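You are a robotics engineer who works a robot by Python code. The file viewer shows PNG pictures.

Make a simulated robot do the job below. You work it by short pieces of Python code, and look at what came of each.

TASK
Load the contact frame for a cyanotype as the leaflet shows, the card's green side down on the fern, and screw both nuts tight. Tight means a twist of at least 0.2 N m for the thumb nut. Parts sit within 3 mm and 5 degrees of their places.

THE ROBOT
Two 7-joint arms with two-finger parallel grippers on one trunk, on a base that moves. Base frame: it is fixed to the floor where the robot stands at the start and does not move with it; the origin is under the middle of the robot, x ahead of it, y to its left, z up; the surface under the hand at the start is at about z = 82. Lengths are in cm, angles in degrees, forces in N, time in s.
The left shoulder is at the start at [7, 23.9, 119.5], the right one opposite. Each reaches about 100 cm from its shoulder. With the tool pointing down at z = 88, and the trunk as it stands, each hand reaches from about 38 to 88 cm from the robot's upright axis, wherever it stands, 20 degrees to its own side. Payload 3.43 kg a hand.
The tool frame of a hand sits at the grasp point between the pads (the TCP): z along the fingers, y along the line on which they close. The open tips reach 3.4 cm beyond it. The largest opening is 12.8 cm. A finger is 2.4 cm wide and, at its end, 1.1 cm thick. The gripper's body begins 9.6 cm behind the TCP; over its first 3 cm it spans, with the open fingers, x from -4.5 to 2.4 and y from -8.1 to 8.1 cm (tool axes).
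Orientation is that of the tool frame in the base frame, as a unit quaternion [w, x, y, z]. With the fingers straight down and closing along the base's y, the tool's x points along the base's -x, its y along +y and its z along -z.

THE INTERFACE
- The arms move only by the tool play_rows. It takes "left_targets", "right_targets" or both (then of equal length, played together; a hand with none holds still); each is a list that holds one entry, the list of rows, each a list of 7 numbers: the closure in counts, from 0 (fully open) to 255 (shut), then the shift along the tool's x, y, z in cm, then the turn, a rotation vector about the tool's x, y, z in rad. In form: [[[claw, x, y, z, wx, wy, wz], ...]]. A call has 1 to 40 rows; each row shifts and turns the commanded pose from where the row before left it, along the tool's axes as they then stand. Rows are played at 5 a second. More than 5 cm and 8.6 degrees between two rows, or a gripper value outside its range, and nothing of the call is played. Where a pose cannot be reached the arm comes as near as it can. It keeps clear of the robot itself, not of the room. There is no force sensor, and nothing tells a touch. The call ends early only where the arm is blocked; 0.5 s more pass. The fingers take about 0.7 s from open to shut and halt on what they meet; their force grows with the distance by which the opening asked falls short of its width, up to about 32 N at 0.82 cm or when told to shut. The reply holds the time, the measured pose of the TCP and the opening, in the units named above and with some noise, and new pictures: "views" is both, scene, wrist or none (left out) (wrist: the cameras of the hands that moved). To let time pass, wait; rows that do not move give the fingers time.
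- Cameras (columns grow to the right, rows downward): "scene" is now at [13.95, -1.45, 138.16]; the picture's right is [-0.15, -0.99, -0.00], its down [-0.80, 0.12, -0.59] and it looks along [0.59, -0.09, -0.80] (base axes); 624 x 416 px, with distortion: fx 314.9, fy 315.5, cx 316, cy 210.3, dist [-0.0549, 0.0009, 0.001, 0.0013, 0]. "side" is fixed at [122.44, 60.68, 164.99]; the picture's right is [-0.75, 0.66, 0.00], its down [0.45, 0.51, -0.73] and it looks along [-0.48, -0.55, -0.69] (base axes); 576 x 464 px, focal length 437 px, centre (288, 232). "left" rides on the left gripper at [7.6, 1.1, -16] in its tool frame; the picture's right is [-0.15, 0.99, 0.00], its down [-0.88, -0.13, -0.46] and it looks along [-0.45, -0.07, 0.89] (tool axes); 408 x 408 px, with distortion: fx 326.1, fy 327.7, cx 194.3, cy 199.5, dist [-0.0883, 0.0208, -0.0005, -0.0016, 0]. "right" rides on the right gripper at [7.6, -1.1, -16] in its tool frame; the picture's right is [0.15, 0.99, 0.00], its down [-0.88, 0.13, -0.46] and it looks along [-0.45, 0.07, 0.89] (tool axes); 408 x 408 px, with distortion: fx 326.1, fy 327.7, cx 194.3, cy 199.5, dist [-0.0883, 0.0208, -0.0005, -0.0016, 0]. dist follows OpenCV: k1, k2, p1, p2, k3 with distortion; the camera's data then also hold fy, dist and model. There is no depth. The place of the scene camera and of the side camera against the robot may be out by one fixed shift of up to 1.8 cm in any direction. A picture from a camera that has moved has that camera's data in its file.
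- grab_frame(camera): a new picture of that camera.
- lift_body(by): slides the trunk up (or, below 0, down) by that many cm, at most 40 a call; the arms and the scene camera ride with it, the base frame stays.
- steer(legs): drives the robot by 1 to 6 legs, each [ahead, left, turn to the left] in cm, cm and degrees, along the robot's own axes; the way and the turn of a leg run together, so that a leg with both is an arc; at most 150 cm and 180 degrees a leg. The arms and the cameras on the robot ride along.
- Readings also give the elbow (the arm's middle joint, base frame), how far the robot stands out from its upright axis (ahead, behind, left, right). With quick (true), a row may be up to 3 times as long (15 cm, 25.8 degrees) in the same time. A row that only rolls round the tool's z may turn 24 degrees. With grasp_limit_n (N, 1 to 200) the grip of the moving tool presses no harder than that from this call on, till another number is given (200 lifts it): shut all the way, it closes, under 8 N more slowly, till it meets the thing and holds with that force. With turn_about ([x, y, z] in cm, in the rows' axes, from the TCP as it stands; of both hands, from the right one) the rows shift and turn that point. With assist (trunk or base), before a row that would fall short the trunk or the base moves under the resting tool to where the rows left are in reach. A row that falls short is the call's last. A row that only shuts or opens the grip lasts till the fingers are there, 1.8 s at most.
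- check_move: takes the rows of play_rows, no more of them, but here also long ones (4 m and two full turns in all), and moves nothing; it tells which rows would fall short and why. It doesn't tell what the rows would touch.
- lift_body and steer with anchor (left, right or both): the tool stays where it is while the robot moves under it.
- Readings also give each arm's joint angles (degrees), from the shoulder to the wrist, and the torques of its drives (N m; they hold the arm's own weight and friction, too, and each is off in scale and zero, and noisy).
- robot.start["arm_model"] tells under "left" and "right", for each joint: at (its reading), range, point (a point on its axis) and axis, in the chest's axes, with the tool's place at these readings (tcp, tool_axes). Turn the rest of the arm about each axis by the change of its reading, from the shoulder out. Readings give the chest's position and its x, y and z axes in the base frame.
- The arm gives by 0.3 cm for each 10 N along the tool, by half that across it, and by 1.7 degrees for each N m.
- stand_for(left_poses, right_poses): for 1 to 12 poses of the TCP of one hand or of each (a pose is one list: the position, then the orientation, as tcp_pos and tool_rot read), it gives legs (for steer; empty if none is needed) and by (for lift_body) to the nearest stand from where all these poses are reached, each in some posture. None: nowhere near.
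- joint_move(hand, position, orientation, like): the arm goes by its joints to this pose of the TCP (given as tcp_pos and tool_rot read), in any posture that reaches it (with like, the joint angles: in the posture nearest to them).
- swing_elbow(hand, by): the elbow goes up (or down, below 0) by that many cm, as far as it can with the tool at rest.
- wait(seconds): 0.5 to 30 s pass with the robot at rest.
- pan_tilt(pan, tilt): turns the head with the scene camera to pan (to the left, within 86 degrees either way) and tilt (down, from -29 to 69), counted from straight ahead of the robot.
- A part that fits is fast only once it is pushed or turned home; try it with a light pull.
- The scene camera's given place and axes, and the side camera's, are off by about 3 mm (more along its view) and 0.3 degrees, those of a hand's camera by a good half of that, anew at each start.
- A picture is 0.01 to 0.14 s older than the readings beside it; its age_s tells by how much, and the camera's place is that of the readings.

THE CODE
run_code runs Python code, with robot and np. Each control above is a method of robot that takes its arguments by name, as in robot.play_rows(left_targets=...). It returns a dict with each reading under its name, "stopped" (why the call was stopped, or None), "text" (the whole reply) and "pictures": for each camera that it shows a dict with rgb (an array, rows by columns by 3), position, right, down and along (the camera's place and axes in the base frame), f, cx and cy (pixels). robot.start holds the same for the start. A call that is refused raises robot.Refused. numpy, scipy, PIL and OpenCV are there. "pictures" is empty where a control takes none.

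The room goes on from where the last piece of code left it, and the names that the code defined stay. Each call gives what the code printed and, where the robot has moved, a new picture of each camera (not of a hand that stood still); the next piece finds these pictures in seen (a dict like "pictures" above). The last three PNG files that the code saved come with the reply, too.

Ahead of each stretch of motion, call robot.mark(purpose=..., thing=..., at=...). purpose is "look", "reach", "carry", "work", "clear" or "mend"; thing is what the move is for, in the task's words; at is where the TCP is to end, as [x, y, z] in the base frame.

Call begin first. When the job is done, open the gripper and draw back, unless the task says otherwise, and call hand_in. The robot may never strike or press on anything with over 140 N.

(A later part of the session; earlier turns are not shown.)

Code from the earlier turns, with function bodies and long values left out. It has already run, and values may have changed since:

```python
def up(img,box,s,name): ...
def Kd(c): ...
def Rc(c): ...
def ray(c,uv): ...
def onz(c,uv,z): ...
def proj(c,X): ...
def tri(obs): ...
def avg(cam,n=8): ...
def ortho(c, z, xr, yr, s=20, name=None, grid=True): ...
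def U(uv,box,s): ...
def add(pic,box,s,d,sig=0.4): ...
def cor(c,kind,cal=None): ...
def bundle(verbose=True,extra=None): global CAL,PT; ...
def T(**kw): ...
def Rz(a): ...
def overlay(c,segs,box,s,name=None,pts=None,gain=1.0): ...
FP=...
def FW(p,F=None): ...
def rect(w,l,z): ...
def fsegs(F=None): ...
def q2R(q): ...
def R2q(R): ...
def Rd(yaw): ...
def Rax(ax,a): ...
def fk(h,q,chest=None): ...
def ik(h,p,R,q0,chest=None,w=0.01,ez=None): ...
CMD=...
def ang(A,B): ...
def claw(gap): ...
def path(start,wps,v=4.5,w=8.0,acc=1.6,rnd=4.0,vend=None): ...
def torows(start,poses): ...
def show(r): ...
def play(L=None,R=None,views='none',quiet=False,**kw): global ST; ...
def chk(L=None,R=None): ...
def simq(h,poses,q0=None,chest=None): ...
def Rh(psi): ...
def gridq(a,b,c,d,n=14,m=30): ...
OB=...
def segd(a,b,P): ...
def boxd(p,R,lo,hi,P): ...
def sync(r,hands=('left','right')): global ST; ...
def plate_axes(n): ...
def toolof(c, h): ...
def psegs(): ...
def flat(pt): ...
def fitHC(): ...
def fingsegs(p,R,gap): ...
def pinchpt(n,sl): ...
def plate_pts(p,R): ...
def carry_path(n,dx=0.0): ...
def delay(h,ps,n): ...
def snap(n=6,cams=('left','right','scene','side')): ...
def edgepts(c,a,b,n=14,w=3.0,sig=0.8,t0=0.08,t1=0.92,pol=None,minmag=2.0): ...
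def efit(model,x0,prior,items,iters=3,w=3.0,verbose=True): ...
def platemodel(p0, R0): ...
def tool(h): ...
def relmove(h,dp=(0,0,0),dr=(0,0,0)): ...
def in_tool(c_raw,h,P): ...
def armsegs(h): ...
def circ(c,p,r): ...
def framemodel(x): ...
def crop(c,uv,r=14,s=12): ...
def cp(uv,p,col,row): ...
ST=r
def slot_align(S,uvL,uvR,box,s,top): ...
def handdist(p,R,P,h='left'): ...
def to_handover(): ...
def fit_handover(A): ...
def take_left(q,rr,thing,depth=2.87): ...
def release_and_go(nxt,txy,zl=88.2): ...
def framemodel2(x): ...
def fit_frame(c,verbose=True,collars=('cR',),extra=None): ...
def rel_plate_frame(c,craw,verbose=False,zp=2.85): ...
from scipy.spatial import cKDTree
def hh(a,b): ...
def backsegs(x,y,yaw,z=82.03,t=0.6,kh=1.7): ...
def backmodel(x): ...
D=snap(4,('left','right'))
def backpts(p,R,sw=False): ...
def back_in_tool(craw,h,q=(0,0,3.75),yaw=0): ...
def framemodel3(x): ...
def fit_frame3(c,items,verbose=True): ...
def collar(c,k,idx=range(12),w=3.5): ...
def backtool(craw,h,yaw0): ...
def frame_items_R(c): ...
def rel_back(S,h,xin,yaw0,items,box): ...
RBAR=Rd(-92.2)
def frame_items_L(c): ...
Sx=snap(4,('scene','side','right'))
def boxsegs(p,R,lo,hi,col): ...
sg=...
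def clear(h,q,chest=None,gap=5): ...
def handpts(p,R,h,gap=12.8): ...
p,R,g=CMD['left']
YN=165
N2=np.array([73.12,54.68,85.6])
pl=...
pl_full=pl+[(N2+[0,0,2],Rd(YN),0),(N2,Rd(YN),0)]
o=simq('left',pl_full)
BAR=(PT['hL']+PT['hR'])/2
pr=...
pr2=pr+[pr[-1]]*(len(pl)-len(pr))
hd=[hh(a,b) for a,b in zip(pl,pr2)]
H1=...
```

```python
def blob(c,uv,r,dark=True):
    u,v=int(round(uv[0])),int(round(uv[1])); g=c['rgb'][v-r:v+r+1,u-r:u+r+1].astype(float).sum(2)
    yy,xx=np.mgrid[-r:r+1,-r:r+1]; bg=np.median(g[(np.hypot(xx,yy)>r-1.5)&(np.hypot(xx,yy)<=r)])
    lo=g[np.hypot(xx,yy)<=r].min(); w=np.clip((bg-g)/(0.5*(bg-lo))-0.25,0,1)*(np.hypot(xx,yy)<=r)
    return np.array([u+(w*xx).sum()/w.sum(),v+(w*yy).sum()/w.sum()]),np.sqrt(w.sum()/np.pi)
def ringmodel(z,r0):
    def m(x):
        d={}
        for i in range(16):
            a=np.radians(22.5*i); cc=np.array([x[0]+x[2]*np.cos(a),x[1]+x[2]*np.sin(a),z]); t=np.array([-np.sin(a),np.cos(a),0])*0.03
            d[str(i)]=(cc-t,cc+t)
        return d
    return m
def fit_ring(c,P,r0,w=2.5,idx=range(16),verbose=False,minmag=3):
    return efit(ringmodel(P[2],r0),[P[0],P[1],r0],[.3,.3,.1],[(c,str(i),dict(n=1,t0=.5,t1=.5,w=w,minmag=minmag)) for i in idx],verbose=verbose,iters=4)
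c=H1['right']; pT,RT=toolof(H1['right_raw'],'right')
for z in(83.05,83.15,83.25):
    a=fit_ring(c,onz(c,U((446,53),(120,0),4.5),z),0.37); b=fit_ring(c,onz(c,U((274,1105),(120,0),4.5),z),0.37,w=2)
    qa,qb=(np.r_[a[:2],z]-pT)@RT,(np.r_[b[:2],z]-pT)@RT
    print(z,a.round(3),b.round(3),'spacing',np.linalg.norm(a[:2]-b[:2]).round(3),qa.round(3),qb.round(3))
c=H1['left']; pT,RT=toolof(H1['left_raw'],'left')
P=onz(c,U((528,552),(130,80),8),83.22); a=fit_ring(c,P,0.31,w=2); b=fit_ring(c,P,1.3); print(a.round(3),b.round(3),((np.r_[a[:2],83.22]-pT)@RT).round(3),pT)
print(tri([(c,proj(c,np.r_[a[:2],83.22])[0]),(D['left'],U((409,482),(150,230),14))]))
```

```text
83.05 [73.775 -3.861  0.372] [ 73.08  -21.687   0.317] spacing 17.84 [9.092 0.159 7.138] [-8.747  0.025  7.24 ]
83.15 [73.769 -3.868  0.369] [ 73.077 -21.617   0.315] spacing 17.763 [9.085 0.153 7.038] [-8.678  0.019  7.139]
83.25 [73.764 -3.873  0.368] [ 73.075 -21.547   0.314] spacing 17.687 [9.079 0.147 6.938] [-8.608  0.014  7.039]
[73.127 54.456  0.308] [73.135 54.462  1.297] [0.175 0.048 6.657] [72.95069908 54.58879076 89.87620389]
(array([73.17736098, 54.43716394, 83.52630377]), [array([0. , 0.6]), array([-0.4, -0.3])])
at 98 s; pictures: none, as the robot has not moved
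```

```python
tpR,tRR=relmove('right',(1.0,0.1,4.62),(0,0,0.43))
tpL,tRL=relmove('left',(0.19,0.05,4.25))
pr=path(CMD['right'],[(tpR,tRR,claw(3.4),1.3)]); pl=path(CMD['left'],[(tpL,tRL,claw(3.7),1.3)])
o=simq('left',pl); print(o[-1][0].round(0),o[-1][2][3].round(0),clear('left',o[-1][0]))
robot.mark(purpose="reach", thing="bar and far nut", at=tpR.tolist())
r=play(L=pl,R=pr)
print(clear('left',r['left_joint angles']))
H2=snap(3,('left','right','side'))
c=H2['left']; pT,RT=toolof(H2['left_raw'],'left')
P=pT+RT@np.array([0,0,2.4]); a=fit_ring(c,P,0.31,w=3); print('nut in tool',((np.r_[a[:2],P[2]]-pT)@RT).round(3),a[2])
overlay(c,[],(140,110,260,230),8,'a.png',pts=[P,np.r_[a[:2],P[2]]],gain=1.5)
up(H2['side']['rgb'],(420,330,530,450),8,'b.png')
```

```text
[  77.   34. -114.   27.  -66.   66.  -25.] [ 43.  46. 122.] (2.8, 'leaflet', 'fore')
left [73.12 54.56 85.41] err [-0.17 -0.02 -0.34] [-0.03 -0.23  0.3 ] gap 3.71 q [77.3, 35.8, -114.3, 29.9, -66.7, 65.2, -23.6] elb [42.26, 46.32, 122.38] tq [26.28, 3.56, 3.5, -4.97, 0.01, 0.05, -0.08]
right [ 73.62 -11.87  85.67] err [-0.35  0.05 -0.21] [-0.24  0.09  0.2 ] gap 3.37 q [66.5, 14.2, -78.1, 56.0, -112.4, 82.1, -46.6] elb [45.75, -31.09, 115.58] tq [31.1, -2.39, 7.57, 0.88, 0.11, -0.28, -0.38]
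t 99.7 stopped None chest [0.77, 0.28, 131.68]
(2.9, 'leaflet', 'fore')
nut in tool [-0.226  0.003  2.399] 0.3151658316126736
at 100 s; pictures: scene, right, left, side, a.png, b.png
```

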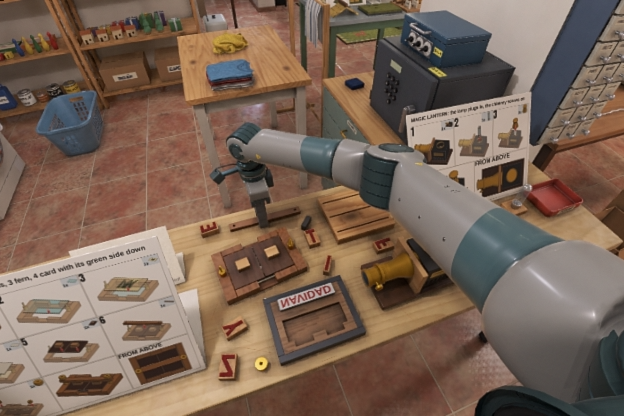

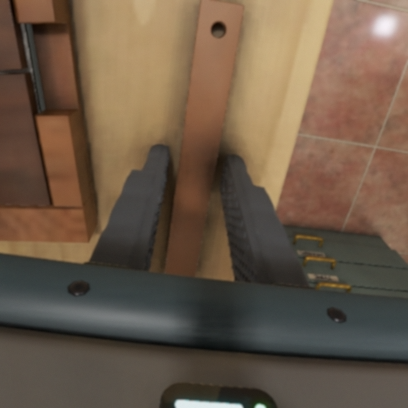

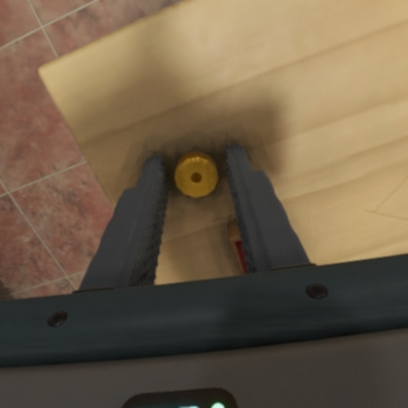

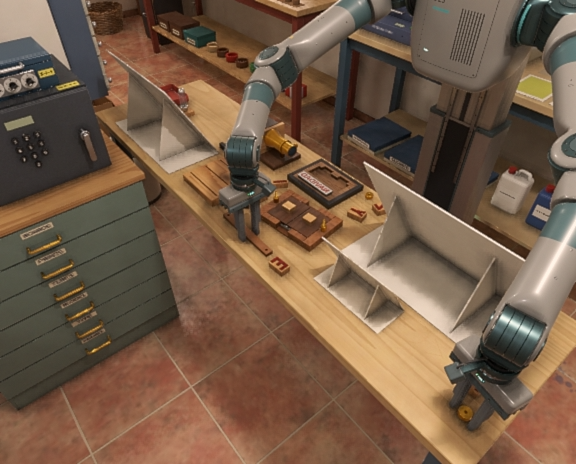

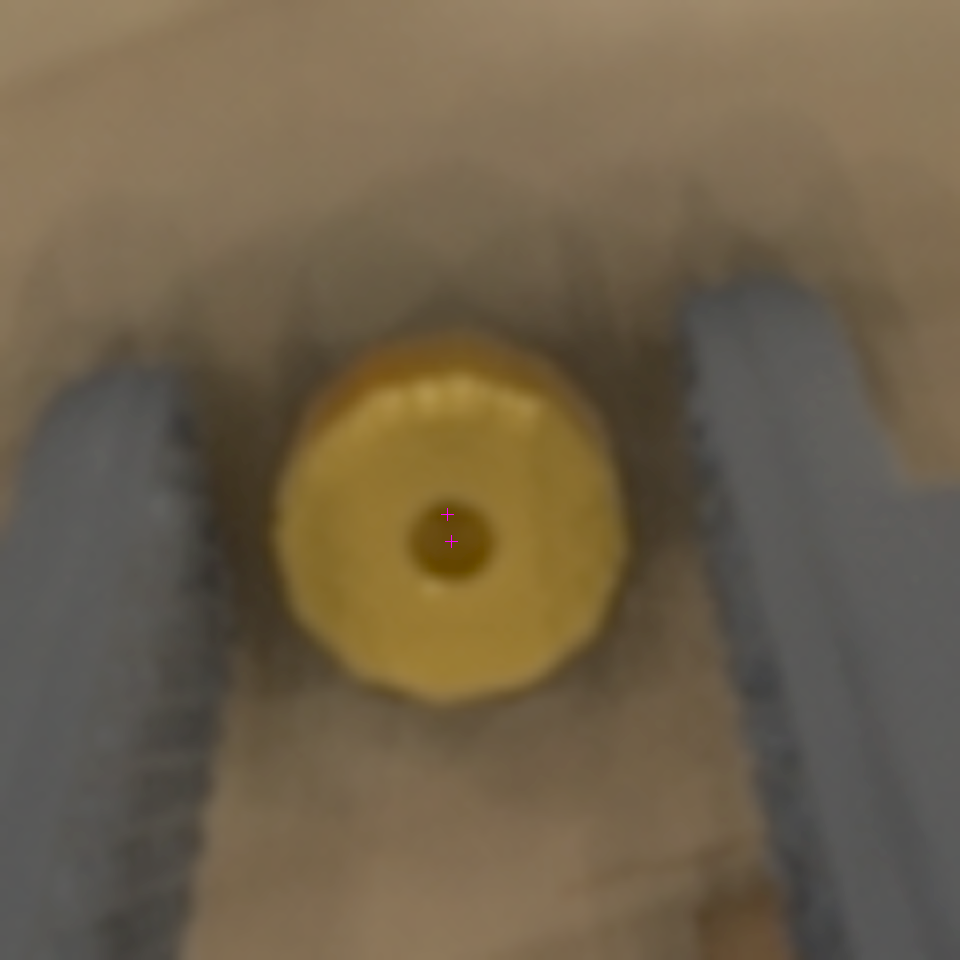

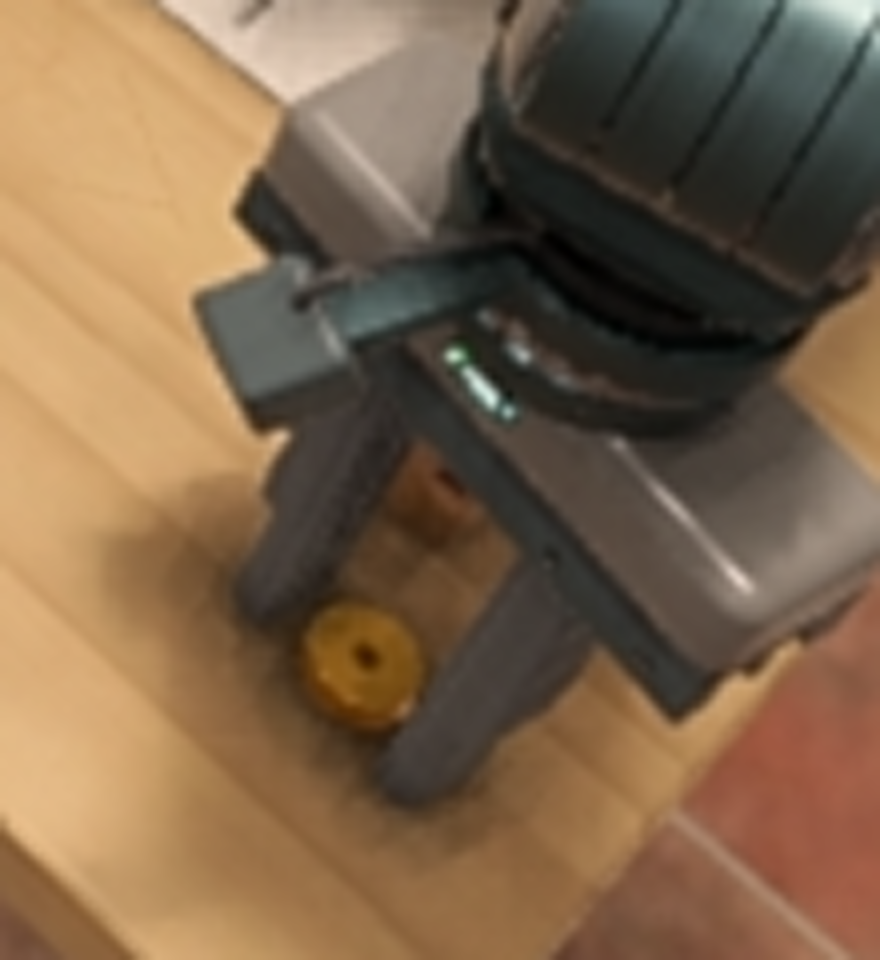

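```python
b=fit_ring(c,np.r_[a[:2],P[2]],1.31,idx=range(16)); print(b)
def nut_in_tool(S,h,z0=2.3,R0=1.297,guess=(0,0)):
    c=S[h]; pT,RT=toolof(S[h+'_raw'],h); cam=(c['position']-pT)@RT
    def mod(x):
        d={}
        for nm,r in(('o',x[2]),('i',x[3])):
            for i in range(24):
                a=np.radians(15*i); cc=np.array([x[0]+r*np.cos(a),x[1]+r*np.sin(a),z0]); t=np.array([-np.sin(a),np.cos(a),0])*0.03
                d[nm+str(i)]=(pT+RT@(cc-t),pT+RT@(cc+t))
        return d
    it=[(c,'i'+str(i),dict(n=1,t0=.5,t1=.5,w=3,minmag=2)) for i in range(0,24,2)]
    x=efit(mod,[guess[0],guess[1],1.3,0.31],[.3,.3,.1,.05],it,verbose=False,iters=4)
    it+=[(c,'o'+str(i),dict(n=1,t0=.5,t1=.5,w=2,minmag=2)) for i in range(5,20)]
    x=efit(mod,x,[.3,.3,.1,.05],it,verbose=False,iters=3)
    k=R0/x[2]; q=cam+(np.array([x[0],x[1],z0])-cam)*k
    print('at z0',x.round(3),'by size',q.round(3)); return q,x
nut_in_tool(H1,'left',6.657,guess=(.17,.05)); q,x=nut_in_tool(H2,'left',2.3,guess=(-.18,0))
```

```text
[73.1367507  54.46008762  1.3105495 ]
at z0 [0.175 0.04  1.295 0.31 ] by size [0.165 0.039 6.689]
at z0 [-0.182  0.006  1.303  0.315] by size [-0.144  0.011  2.212]
at 100 s; pictures: none, as the robot has not moved
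```

```python
tpL,tRL=relmove('left',(-0.14,0.0,-0.2))
robot.mark(purpose="reach", thing="bar and far nut", at=tpR.tolist())
r=play(L=[(tpL,tRL,claw(3.7)),(tpL,tRL,claw(3.7)),(tpL,tRL,255)],R=[(tpR,tRR,claw(3.4)),(tpR,tRR,claw(3.4)),(tpR,tRR,255)])
H3=snap(4,('left','right'))
qn,x=nut_in_tool(H3,'left',2.4)
c=H3['right']; pT,RT=toolof(H3['right_raw'],'right')
def barmodel(pT,RT):
    # hole x,y (tool), z of top face, yaw, half width, hole radius
    def m(x):
        Rb=RT@Rz(x[3]); P=pT+RT@np.array(x[:3]); W=lambda *p: P+Rb@np.array(p,float)
        d={'a':(W(1.2,x[4],0),W(-15,x[4],0)),'b':(W(1.2,-x[4],0),W(-15,-x[4],0)),'_h':(P,W(-17.83,0,0))}
        for i in range(12):
            a=np.radians(30*i); cc=np.array([x[5]*np.cos(a),x[5]*np.sin(a),0]); t=np.array([-np.sin(a),np.cos(a),0])*0.03
            d['h'+str(i)]=(W(*(cc-t)),W(*(cc+t)))
        return d
    return m
mb=barmodel(pT,RT)
it=[(c,'h'+str(i),dict(n=1,t0=.5,t1=.5,w=3,minmag=3)) for i in range(12)]+[(c,'a',dict(t1=.4,w=2)),(c,'b',dict(t1=.4,w=2))]
xbar=efit(mb,[8.1,0,2.5,0,1.1,0.37],[.3,.3,.05,1,.1,.05],it,iters=4); print(xbar.round(3))
overlay(c,[v for k,v in mb(xbar).items() if k!='_h'],(140,0,280,280),4.5,'a.png',gain=1.3)
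up(H3['left']['rgb'],(140,110,260,230),8,'b.png')
```

```text
left [72.94 54.53 85.74] err [-0.22 -0.09 -0.21] [-0.27 -0.31  0.3 ] gap 2.41 q [77.9, 37.1, -114.4, 32.1, -66.9, 64.6, -22.8] elb [42.11, 47.41, 122.83] tq [24.71, 2.52, 3.54, -4.24, 0.06, 0.07, -0.03]
right [ 73.63 -11.82  85.67] err [-0.34  0.1  -0.21] [-0.4   0.09  0.2 ] gap 2.08 q [66.6, 14.0, -78.1, 55.8, -112.4, 82.1, -46.6] elb [45.79, -31.18, 115.2] tq [30.95, -1.95, 7.74, 1.11, 0.11, -0.26, -0.3]
t 102.2 stopped None chest [0.77, 0.28, 131.68]
at z0 [0.004 0.024 1.261 0.306] by size [-0.213 -0.005  2.925]
h0:1/+0.10/0.00 h1:1/-0.01/0.00 h2:1/+0.09/0.00 h3:1/+0.09/0.00 h4:1/+0.20/0.00 h5:1/+0.12/0.00 h6:1/-0.07/0.00 h7:1/-0.06/0.00 h8:1/-0.06/0.00 h9:1/-0.17/0.00 h10:1/-0.08/0.00 h11:1/-0.09/0.00 a:11/-0.10/0.32 b:14/-0.02/0.22
[ 7.93  -0.042  2.501 -0.018  1.049  0.386]
at 102 s; pictures: scene, right, left, side, a.png, b.png
```

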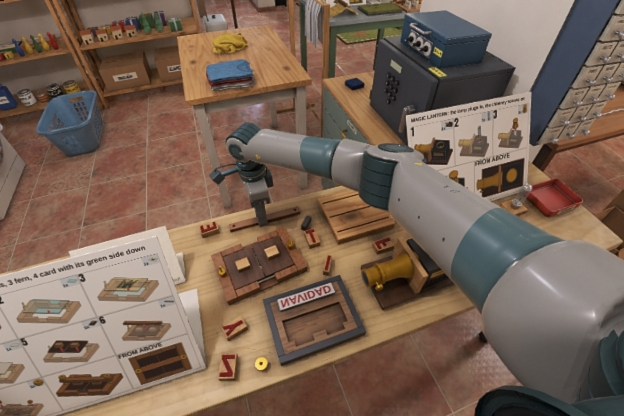

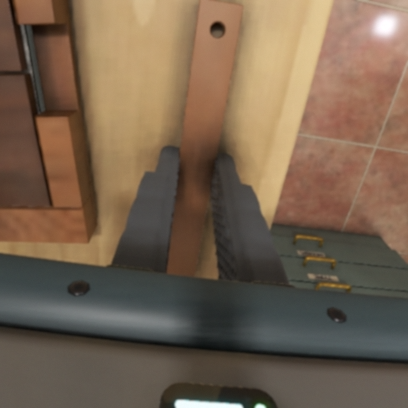

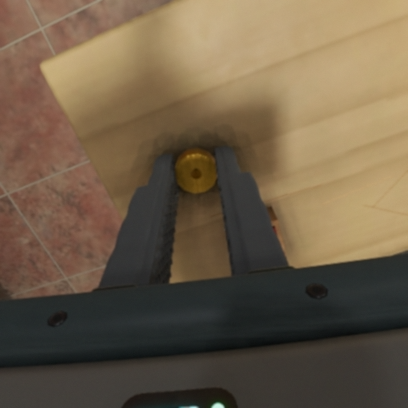

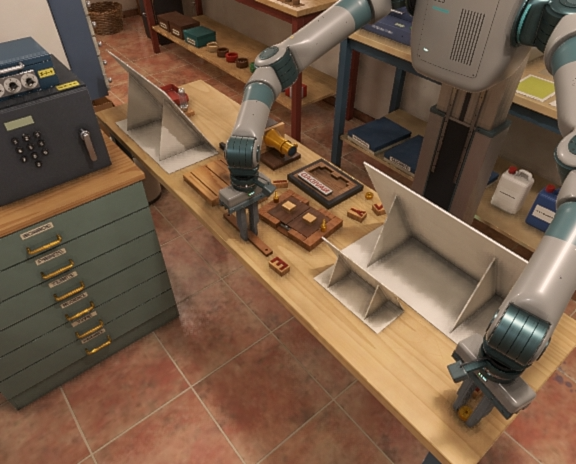

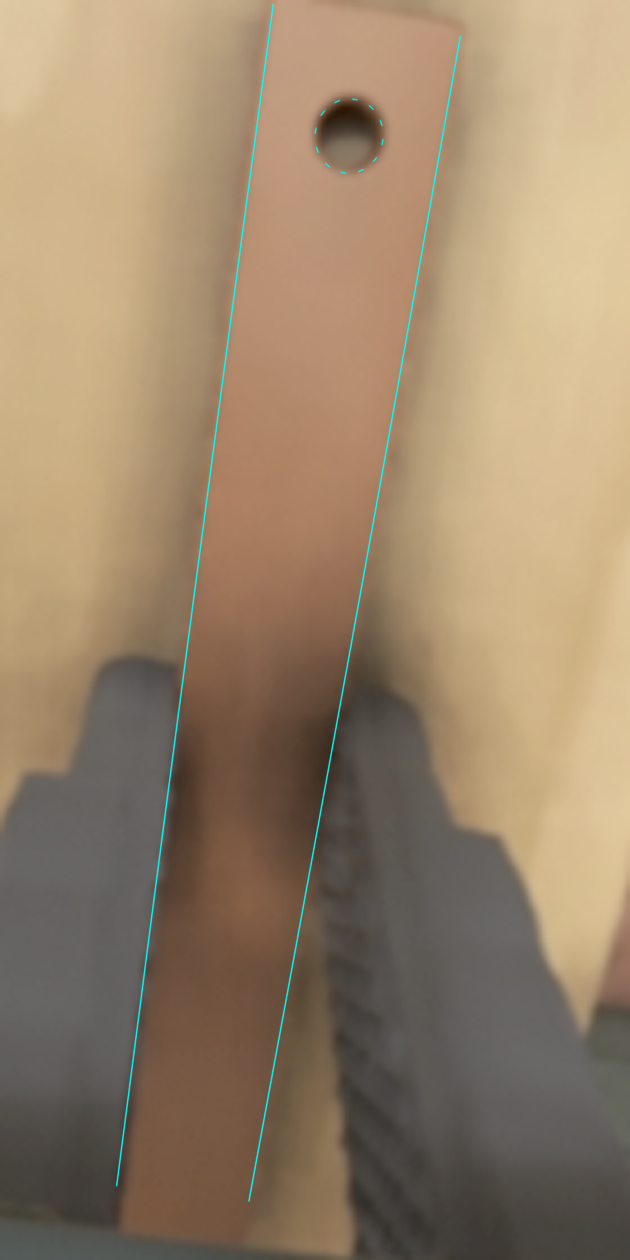

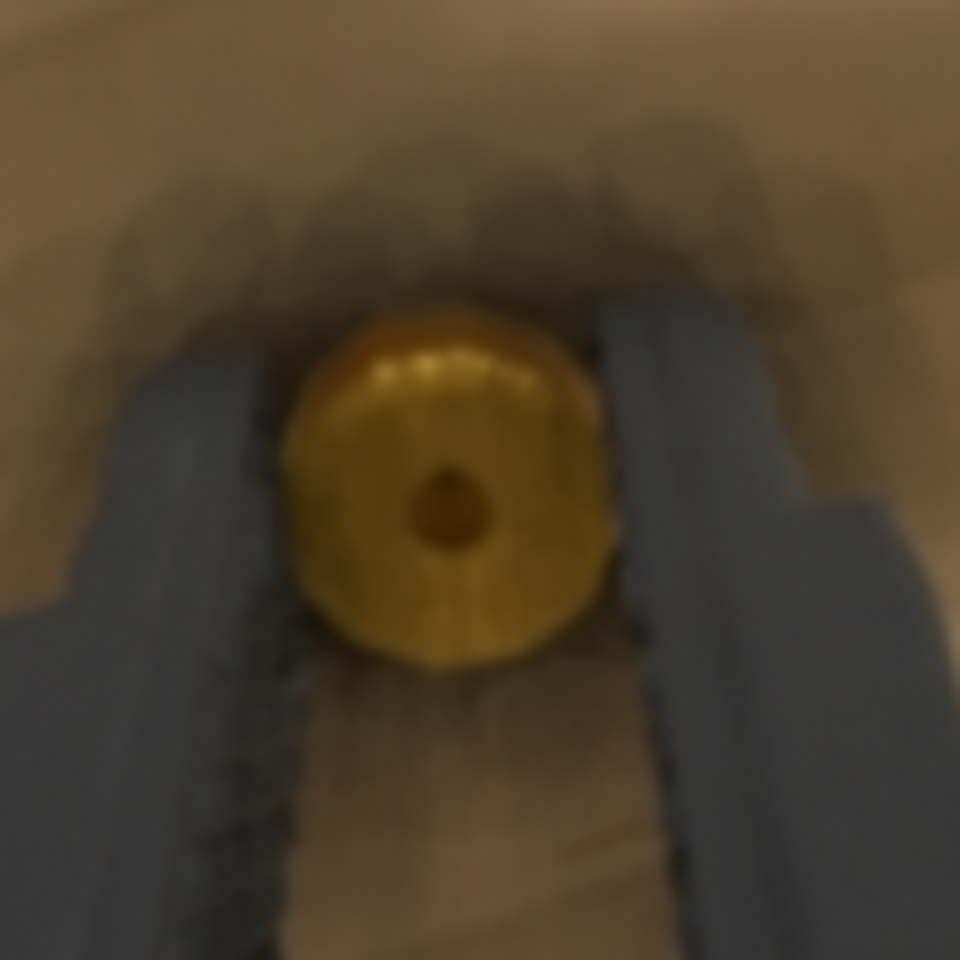

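```python
tb=FW((0,0.99,0))+np.array([0.36,-0.1,0]); RBS=Rd(FP['yaw']-90-0.25)
p,R,g=CMD['right']
pr=path(CMD['right'],[(p+[0,0,2],R,255,1.5),(p+[-3,1,9],R),([tb[0]+1,tb[1],96],RBS),([tb[0],tb[1],94.5],RBS),([tb[0],tb[1],92.7],RBS,255,1.0)],v=3.5,rnd=3)
p,R,g=CMD['left']
pl=path(CMD['left'],[(p+[0,0,2],R,255,1.5),([73,53,100],R),([73,40,104],Rd(195)),([71.5,24,104],Rd(225))],rnd=5)
o=simq('left',pl); print([clear('left',x[0])[0] for x in o],o[-1][0].round(0))
o=simq('right',pr); print([clear('right',x[0])[0] for x in o])
print(hh(pl[-1],pr[-1]))
robot.mark(purpose="carry", thing="bar", at=[tb[0],tb[1],89.6])
r=play(L=pl,R=pr)
J1=snap(5,('right','scene','side'))
c=J1['right']; pT,RT=toolof(J1['right_raw'],'right'); M=barmodel(pT,RT)(xbar)
overlay(c,[(a,b,(255,0,0)) for k,(a,b) in M.items() if k!='_h']+fsegs(),(70,0,340,280),4.6,'a.png',gain=1.3)
up(c['rgb'],(180,0,260,70),14,'b.png')
up(J1['side']['rgb'],(250,175,350,255),11,'c.png')
```

```text
[3.8, 5.2, 7.5, 10.8, 11.7, 12.1, 10.8, 8.2, 6.5, 5.8, 5.1, 5.1, 5.1, 5.1] [ 104.   28. -123.   77.  -71.   68.   86.]
[14.5, 15.1, 15.4, 15.7, 14.9, 11.6, 8.4, 6.2, 5.6, 5.5, 5.5]
18.9
left [ 71.51  24.17 104.16] err [0.01 0.17 0.16] [-0.32 -0.13  0.28] gap 2.41 q [104.9, 29.4, -123.4, 77.7, -70.5, 67.9, 85.8] elb [44.8, 42.67, 139.57] tq [26.07, -1.17, 7.85, -4.84, -0.13, -0.08, -0.11]
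right [59.22 -6.34 92.34] err [-0.45 -0.06 -0.36] [-0.25  0.07  0.09] gap 2.08 q [65.9, 21.9, -78.2, 95.6, -112.3, 94.4, -24.5] elb [44.58, -37.05, 115.15] tq [27.05, -1.73, 9.79, 1.39, 0.15, -0.28, -0.31]
t 106.4 stopped None chest [0.64, 0.08, 131.17]
at 106 s; pictures: scene, right, left, side, a.png, b.png, c.png
```

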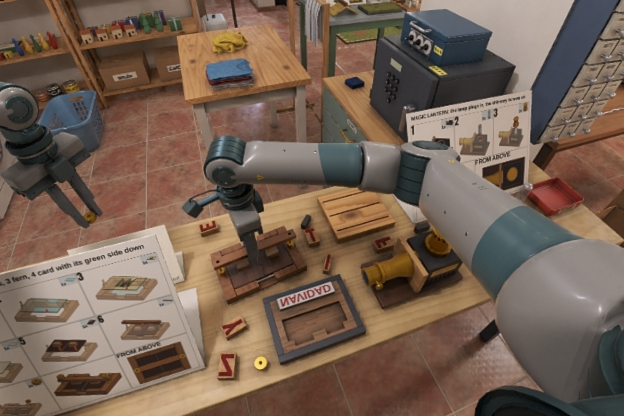

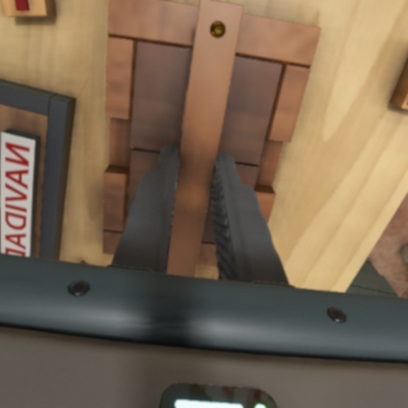

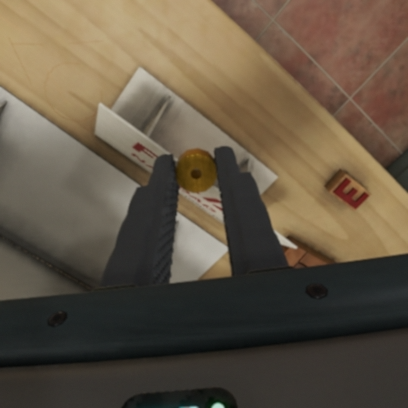

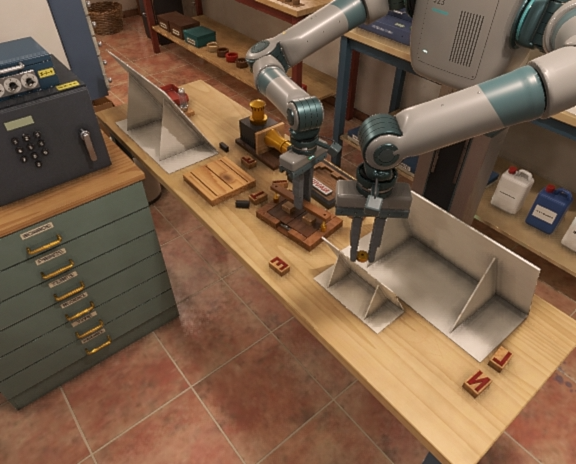

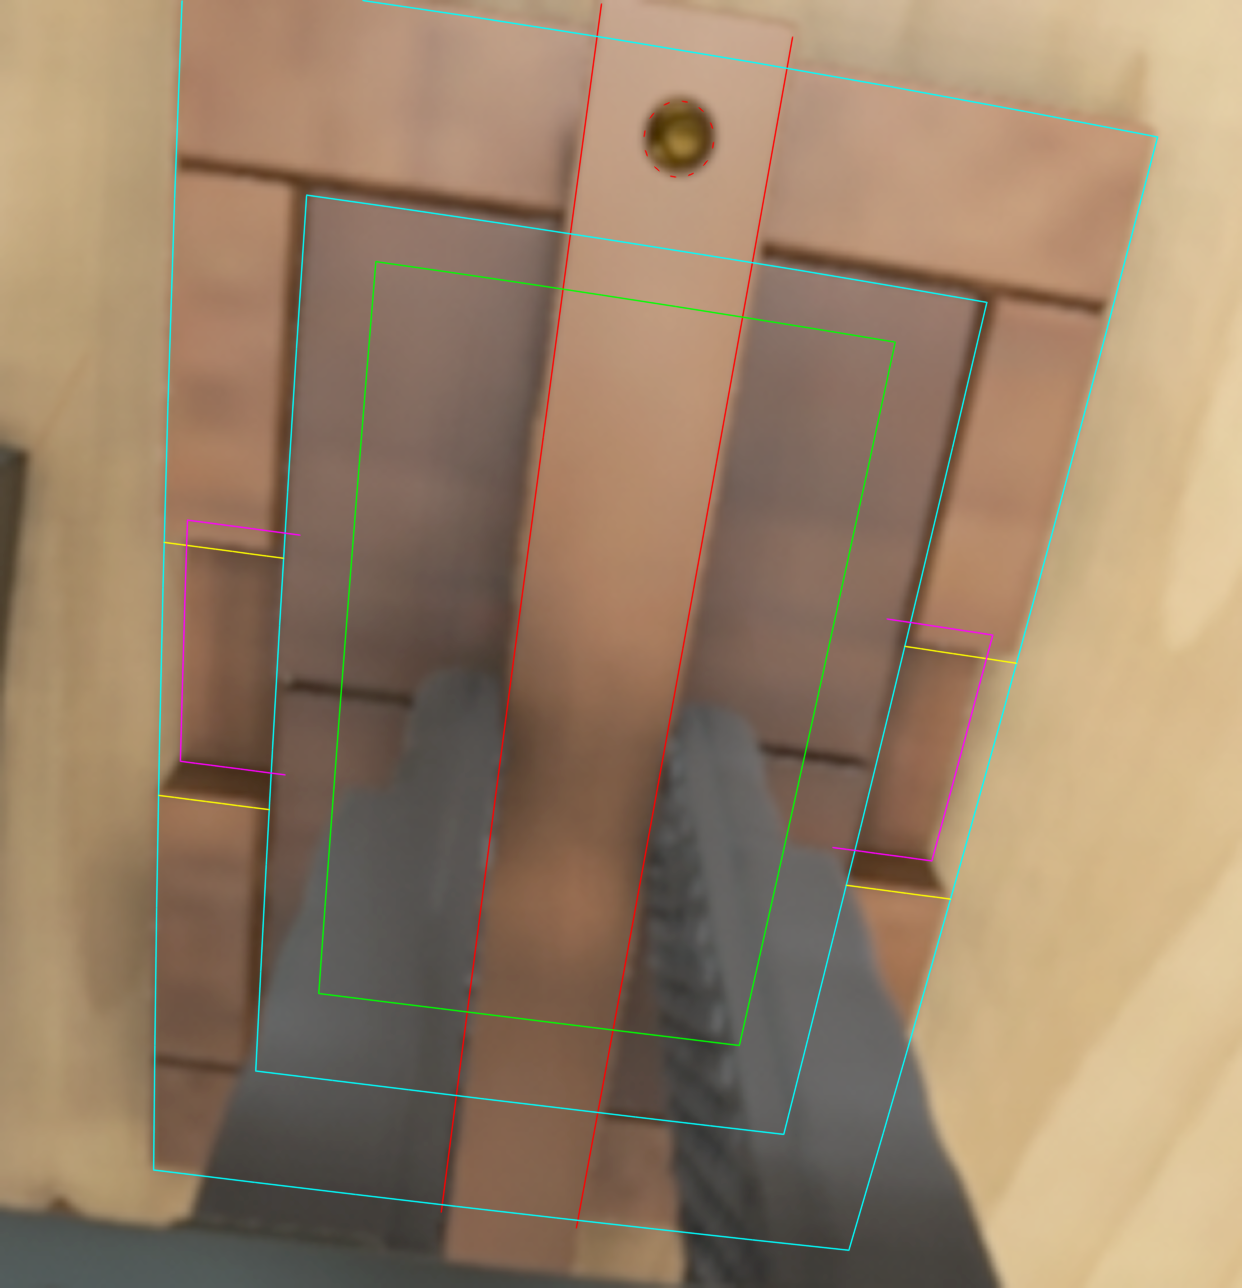

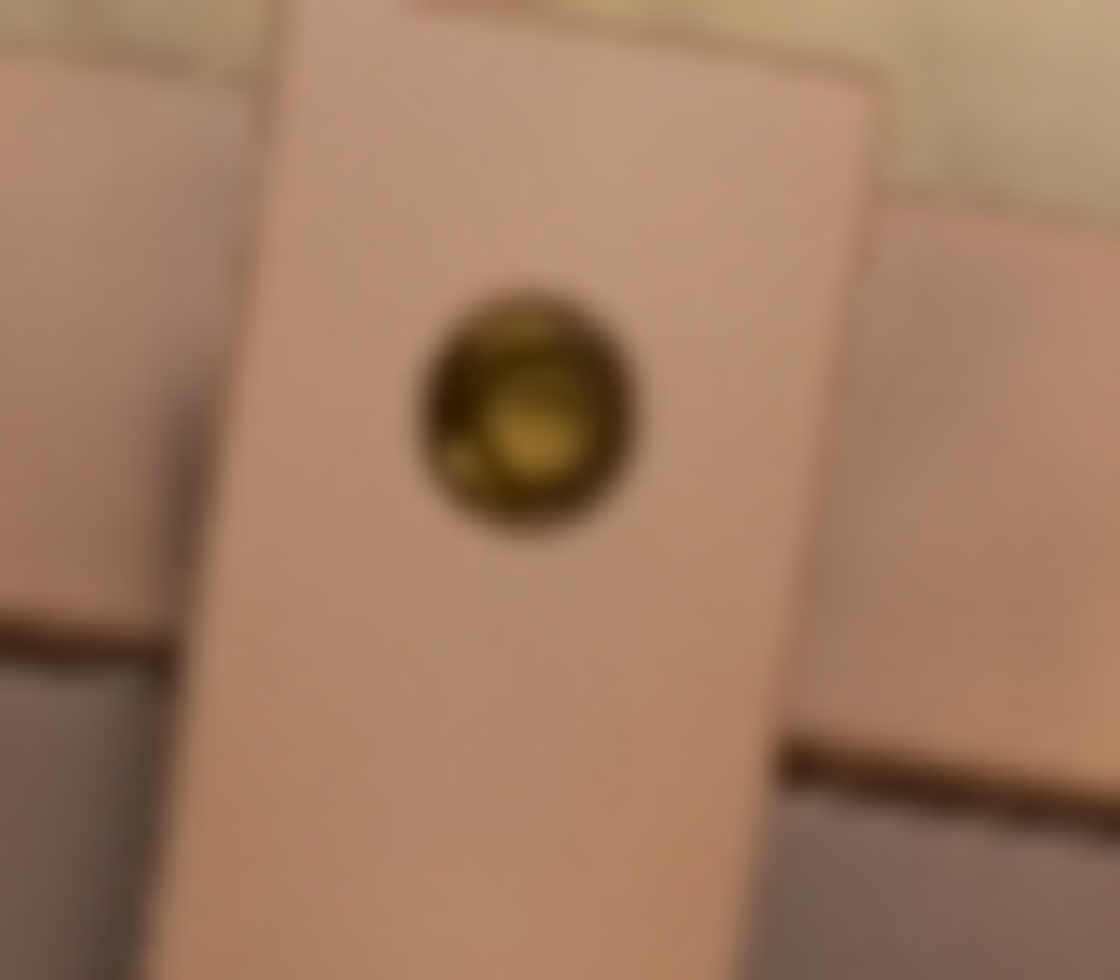

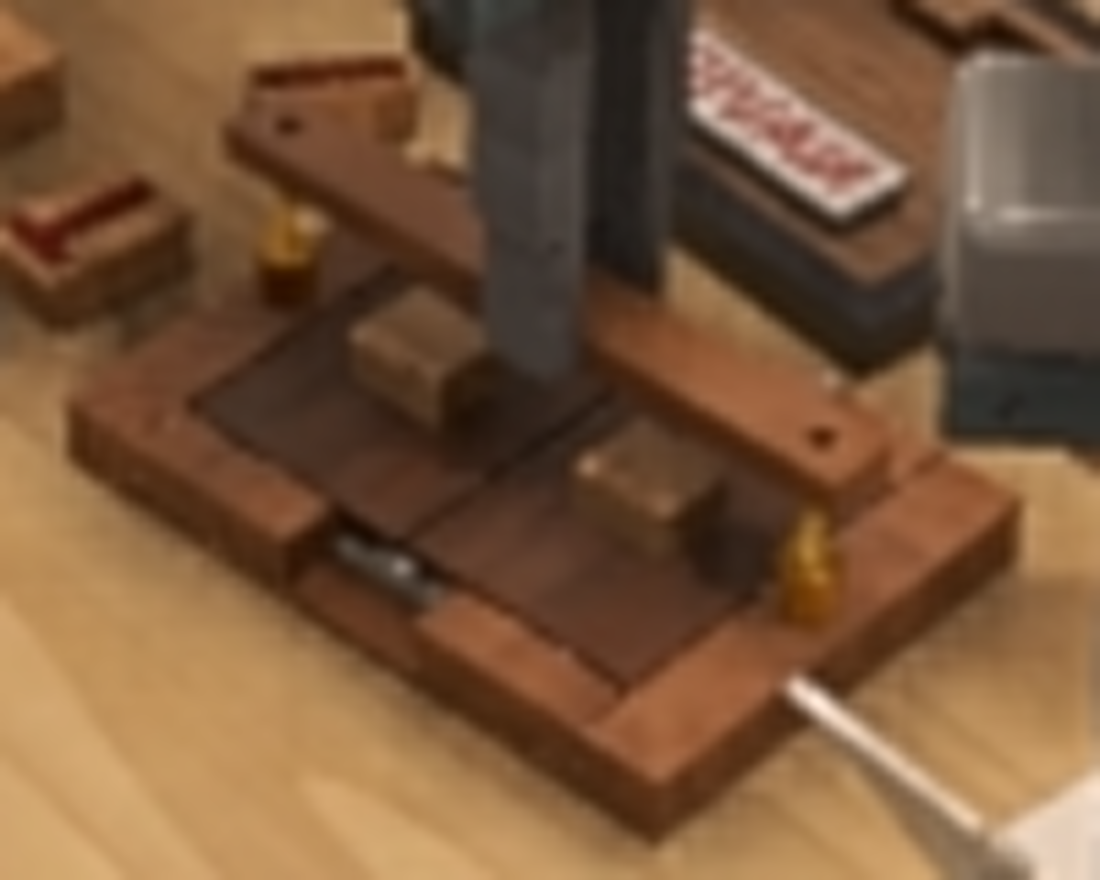

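```python
def bar_rel(S,tip=None):
    c=S['right']; pT,RT=toolof(S['right_raw'],'right'); mb=barmodel(pT,RT)
    it=[(c,'h'+str(i),dict(n=1,t0=.5,t1=.5,w=2,minmag=3)) for i in range(12)]+[(c,'a',dict(t0=.15,t1=.45,w=2)),(c,'b',dict(t0=.15,t1=.45,w=2))]
    xb=efit(mb,xbar,[.3,.3,.02,0.1,.1,.05],it,iters=3,verbose=False); hl,hr=mb(xb)['_h']
    it=[(c,'NL',dict(t0=.15)),(c,'FL',{}),(c,'NR',{}),(c,'FR',dict(t0=.6,n=6)),(c,'L',dict(t0=.65,n=8))]+[(c,'n'+k,dict(n=5,t0=.2,t1=.85,w=2)) for k in('NL','FL','NR','FR')]
    xf=fit_frame3(c,it); F=dict(FP,x=xf[0],y=xf[1],yaw=xf[2]); W=lambda P:(Rz(-xf[2])@(P-[xf[0],xf[1],xf[3]])).round(3)
    print('bar',xb.round(3),'frame',xf.round(3)); print('left hole',W(hl),'right hole',W(hr))
    if tip is not None: print('tip',W(onz(c,tip,xf[3]+3.87)))
    return xb,xf
xb_,xf=bar_rel(J1,U((538,425),(180,0),14))
c=J1['side']
print(proj(c,[FW((0,8.92,88.3)),FW((0,-8.92,88.3))]))
up(J1['scene']['rgb'],(205,215,315,300),11,'a.png')
```

```text
NL:14/-0.00/0.27 FL:14/+0.08/0.23 NR:14/+0.01/0.30 FR:5/+0.22/0.12 L:7/+0.00/0.30 nNL:5/+0.10/0.06 nFL:5/+0.09/0.33 nNR:5/+0.01/0.15 nFR:5/-0.01/0.07
bar [ 7.963 -0.04   2.5    0.02   1.108  0.387] frame [59.347 -7.079  5.235 84.411  7.037 10.326  0.82   2.218]
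left hole [-0.136  8.923  5.471] right hole [-0.202 -8.907  5.539]
tip [0.006 8.922 3.87 ]
[[323.55744968 219.48751424]
 [275.34535882 190.89765571]]
at 106 s; pictures: a.png
```

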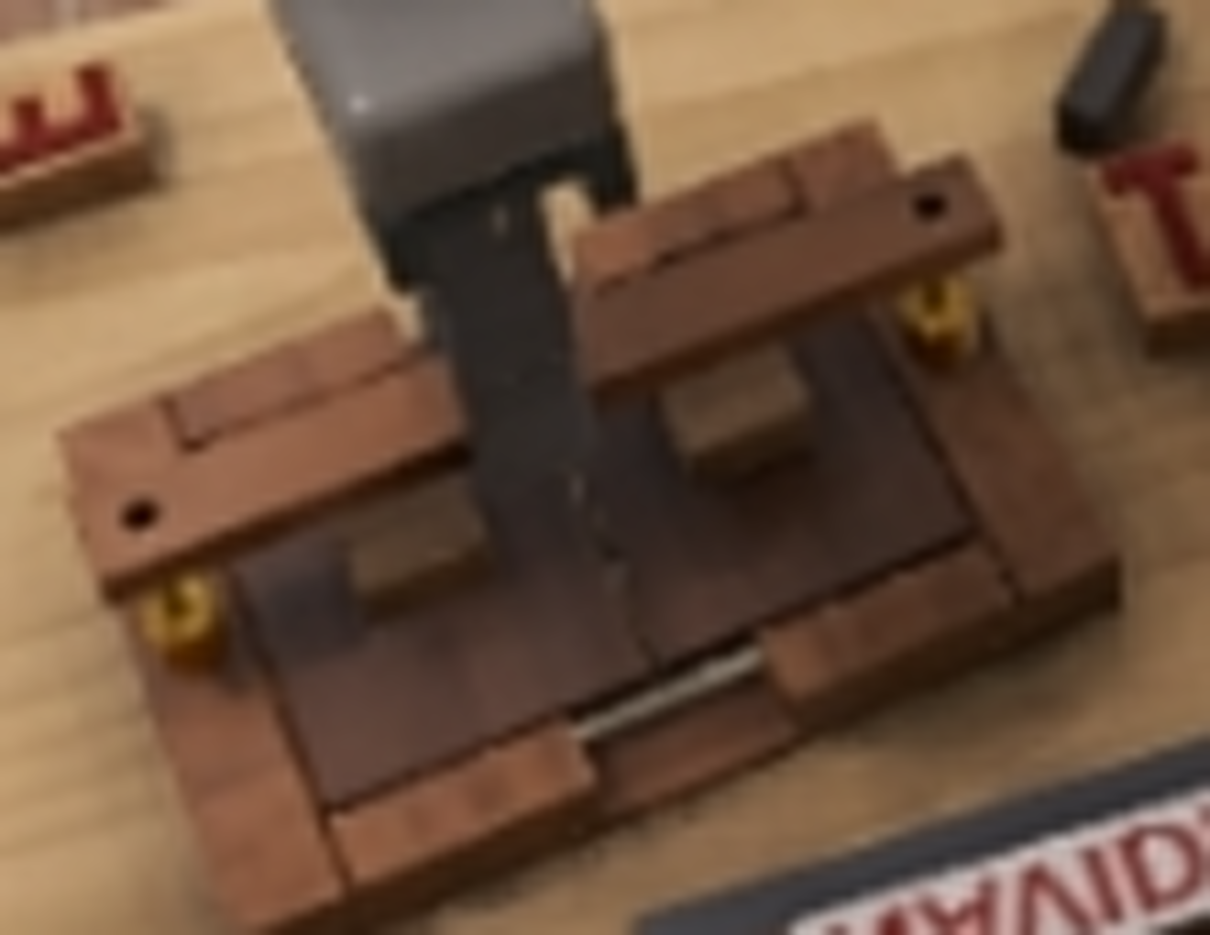

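```python
p,R,g=CMD['right']; tp=p+Rz(5.3)@np.array([0.175,0,-0.28]); tR=Rz(0.2)@R
r=play(R=path(CMD['right'],[(tp,tR,255,0.3)]))
J2=snap(5,('right',))
xb_,xf=bar_rel(J2)
up(J2['right']['rgb'],(180,0,260,70),14,'b.png')
```

```text
left [ 71.51  24.18 104.13] err [0.01 0.18 0.13] [-0.21 -0.09  0.28] gap 2.41 q [104.9, 29.4, -123.4, 77.7, -70.6, 67.9, 85.8] elb [44.8, 42.67, 139.57] tq [27.19, -1.48, 6.81, -3.49, 0.04, -0.02, 0.0]
right [59.49 -6.27 92.16] err [-0.35 -0.   -0.26] [-0.25  0.07 -0.11] gap 2.08 q [65.7, 21.8, -78.3, 95.1, -112.5, 94.1, -24.8] elb [44.27, -36.66, 115.1] tq [26.36, -2.19, 9.53, 1.2, 0.06, -0.36, -0.37]
t 107.2 stopped None chest [0.64, 0.08, 131.17]
NL:14/-0.09/0.33 FL:14/+0.12/0.20 NR:14/-0.10/0.17 FR:5/+0.19/0.08 L:7/+0.10/0.29 nNL:5/+0.18/0.31 nFL:5/+0.01/0.21 nNR:5/-0.19/0.20 nFR:5/-0.02/0.17
bar [ 7.958 -0.037  2.5   -0.096  1.096  0.386] frame [59.54  -7.099  5.253 84.529  7.038 10.313  0.82   2.221]
left hole [0.027 8.921 5.194] right hole [-0.018 -8.909  5.255]
at 107 s; pictures: scene, side, b.png
```

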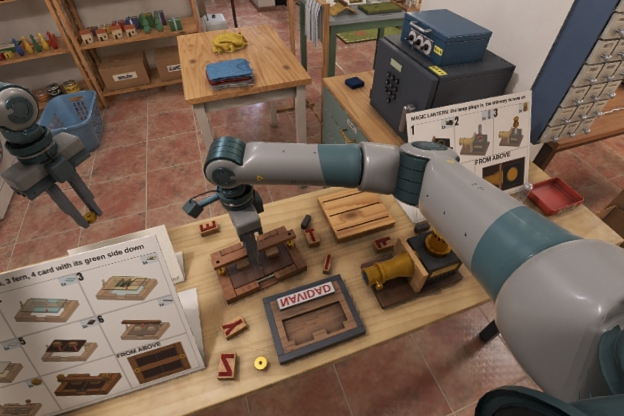

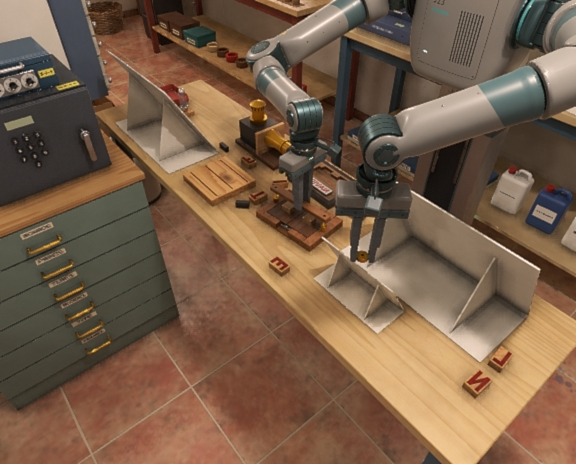

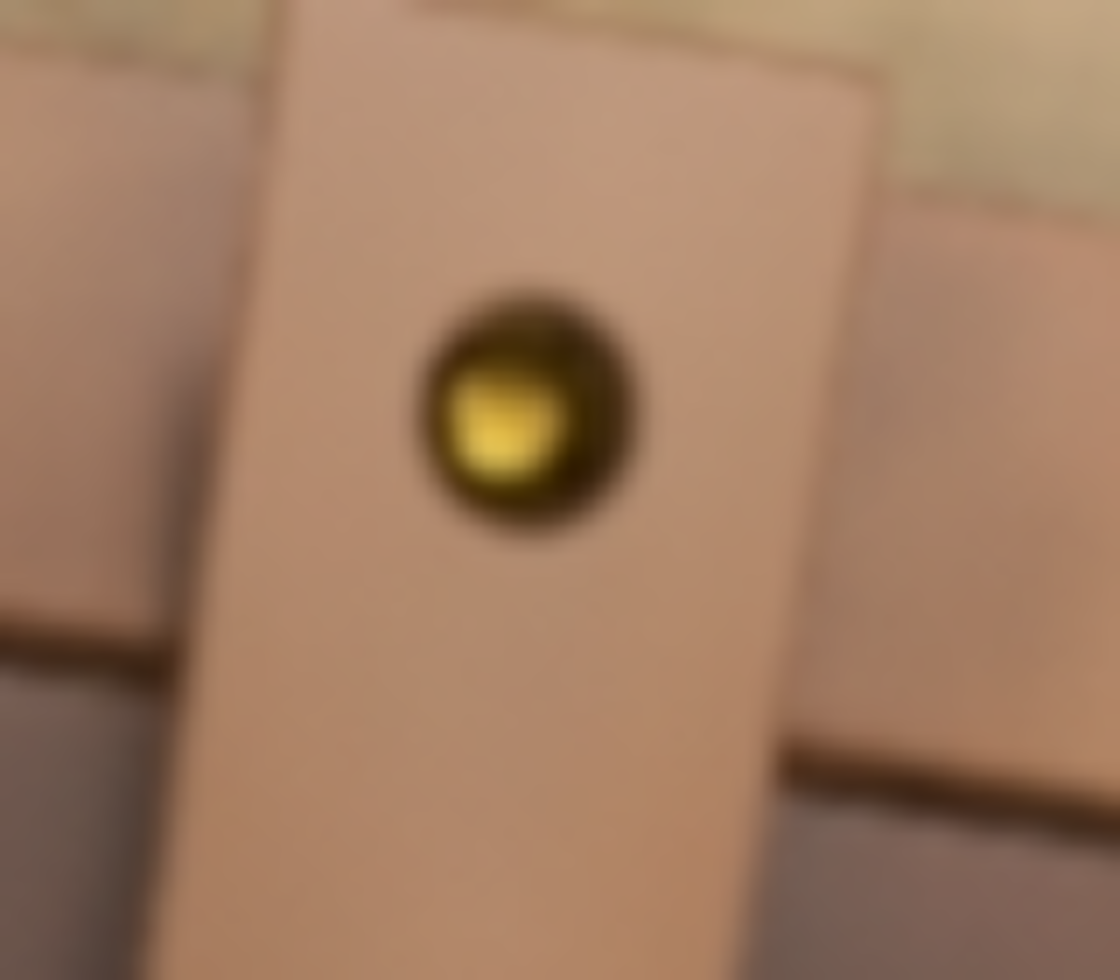

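```python
p,R,g=CMD['right']; z0=ST['right_tcp_pos'][2]
r=play(R=path(CMD['right'],[(p+[0,0,-0.95],R,255,0.3)]))
J3=snap(3,('right',)); xb_,xf=bar_rel(J3)
ok=(z0-r['right_tcp_pos'][2])>0.8 and abs(xb_[0]-7.96)<0.06
print(ok,z0-r['right_tcp_pos'][2])
if ok:
    r=play(R=path(CMD['right'],[(p+[0,0,-2.45],R,255,0.5)]))
J4=snap(4,('right','side','scene')); xb_,xf=bar_rel(J4)
up(J4['side']['rgb'],(250,175,350,255),11,'a.png')
up(J4['scene']['rgb'],(205,215,315,300),11,'b.png')
```

```text
left [ 71.51  24.17 104.14] err [0.01 0.17 0.14] [-0.21 -0.09  0.18] gap 2.41 q [104.9, 29.4, -123.4, 77.7, -70.6, 67.9, 85.8] elb [44.8, 42.67, 139.57] tq [26.5, -1.17, 8.03, -4.26, -0.1, -0.09, 0.15]
right [59.34 -6.18 91.35] err [-0.5   0.09 -0.12] [-0.25  0.07 -0.11] gap 2.08 q [65.2, 21.7, -78.7, 94.7, -113.1, 93.4, -25.0] elb [44.15, -36.6, 114.59] tq [26.41, -1.5, 9.52, 1.65, 0.07, -0.38, -0.29]
t 108.4 stopped None chest [0.64, 0.08, 131.17]
NL:14/-0.05/0.30 FL:14/-0.00/0.18 NR:14/+0.00/0.16 FR:5/+0.10/0.19 L:7/-0.09/0.30 nNL:5/+0.09/0.08 nFL:5/+0.21/0.42 nNR:5/-0.09/0.17 nFR:5/-0.11/0.21
bar [ 7.954 -0.034  2.5   -0.044  1.1    0.386] frame [59.478 -7.121  5.264 84.399  7.037 10.329  0.82   2.224]
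left hole [-0.017  8.97   4.364] right hole [-0.064 -8.86   4.431]
True 0.8100000000000023
left [ 71.52  24.18 104.13] err [0.02 0.18 0.13] [-0.21 -0.09  0.18] gap 2.41 q [104.9, 29.4, -123.4, 77.7, -70.6, 67.9, 85.8] elb [44.8, 42.67, 139.57] tq [26.12, -1.7, 7.66, -4.2, -0.06, -0.11, 0.05]
right [59.27 -6.2  89.9 ] err [-0.57  0.07 -0.07] [-0.25  0.07 -0.11] gap 2.08 q [64.2, 21.5, -79.3, 93.8, -114.1, 92.2, -25.6] elb [44.22, -36.58, 113.72] tq [26.24, -1.39, 9.46, 1.99, 0.08, -0.33, -0.32]
t 109.5 stopped None chest [0.64, 0.08, 131.17]
NL:14/-0.06/0.30 FL:14/+0.10/0.19 NR:14/-0.11/0.11 FR:5/+0.19/0.07 L:7/-0.02/0.16 nNL:5/+0.09/0.12 nFL:4/+0.12/0.28 nNR:5/-0.09/0.15 nFR:5/-0.10/0.16
bar [ 7.936 -0.043  2.5   -0.443  1.116  0.398] frame [59.462 -7.097  5.289 84.422  7.037 10.318  0.82   2.225]
left hole [-0.086  8.958  2.892] right hole [ 0.006 -8.872  2.974]
at 110 s; pictures: scene, right, side, a.png, b.png
```

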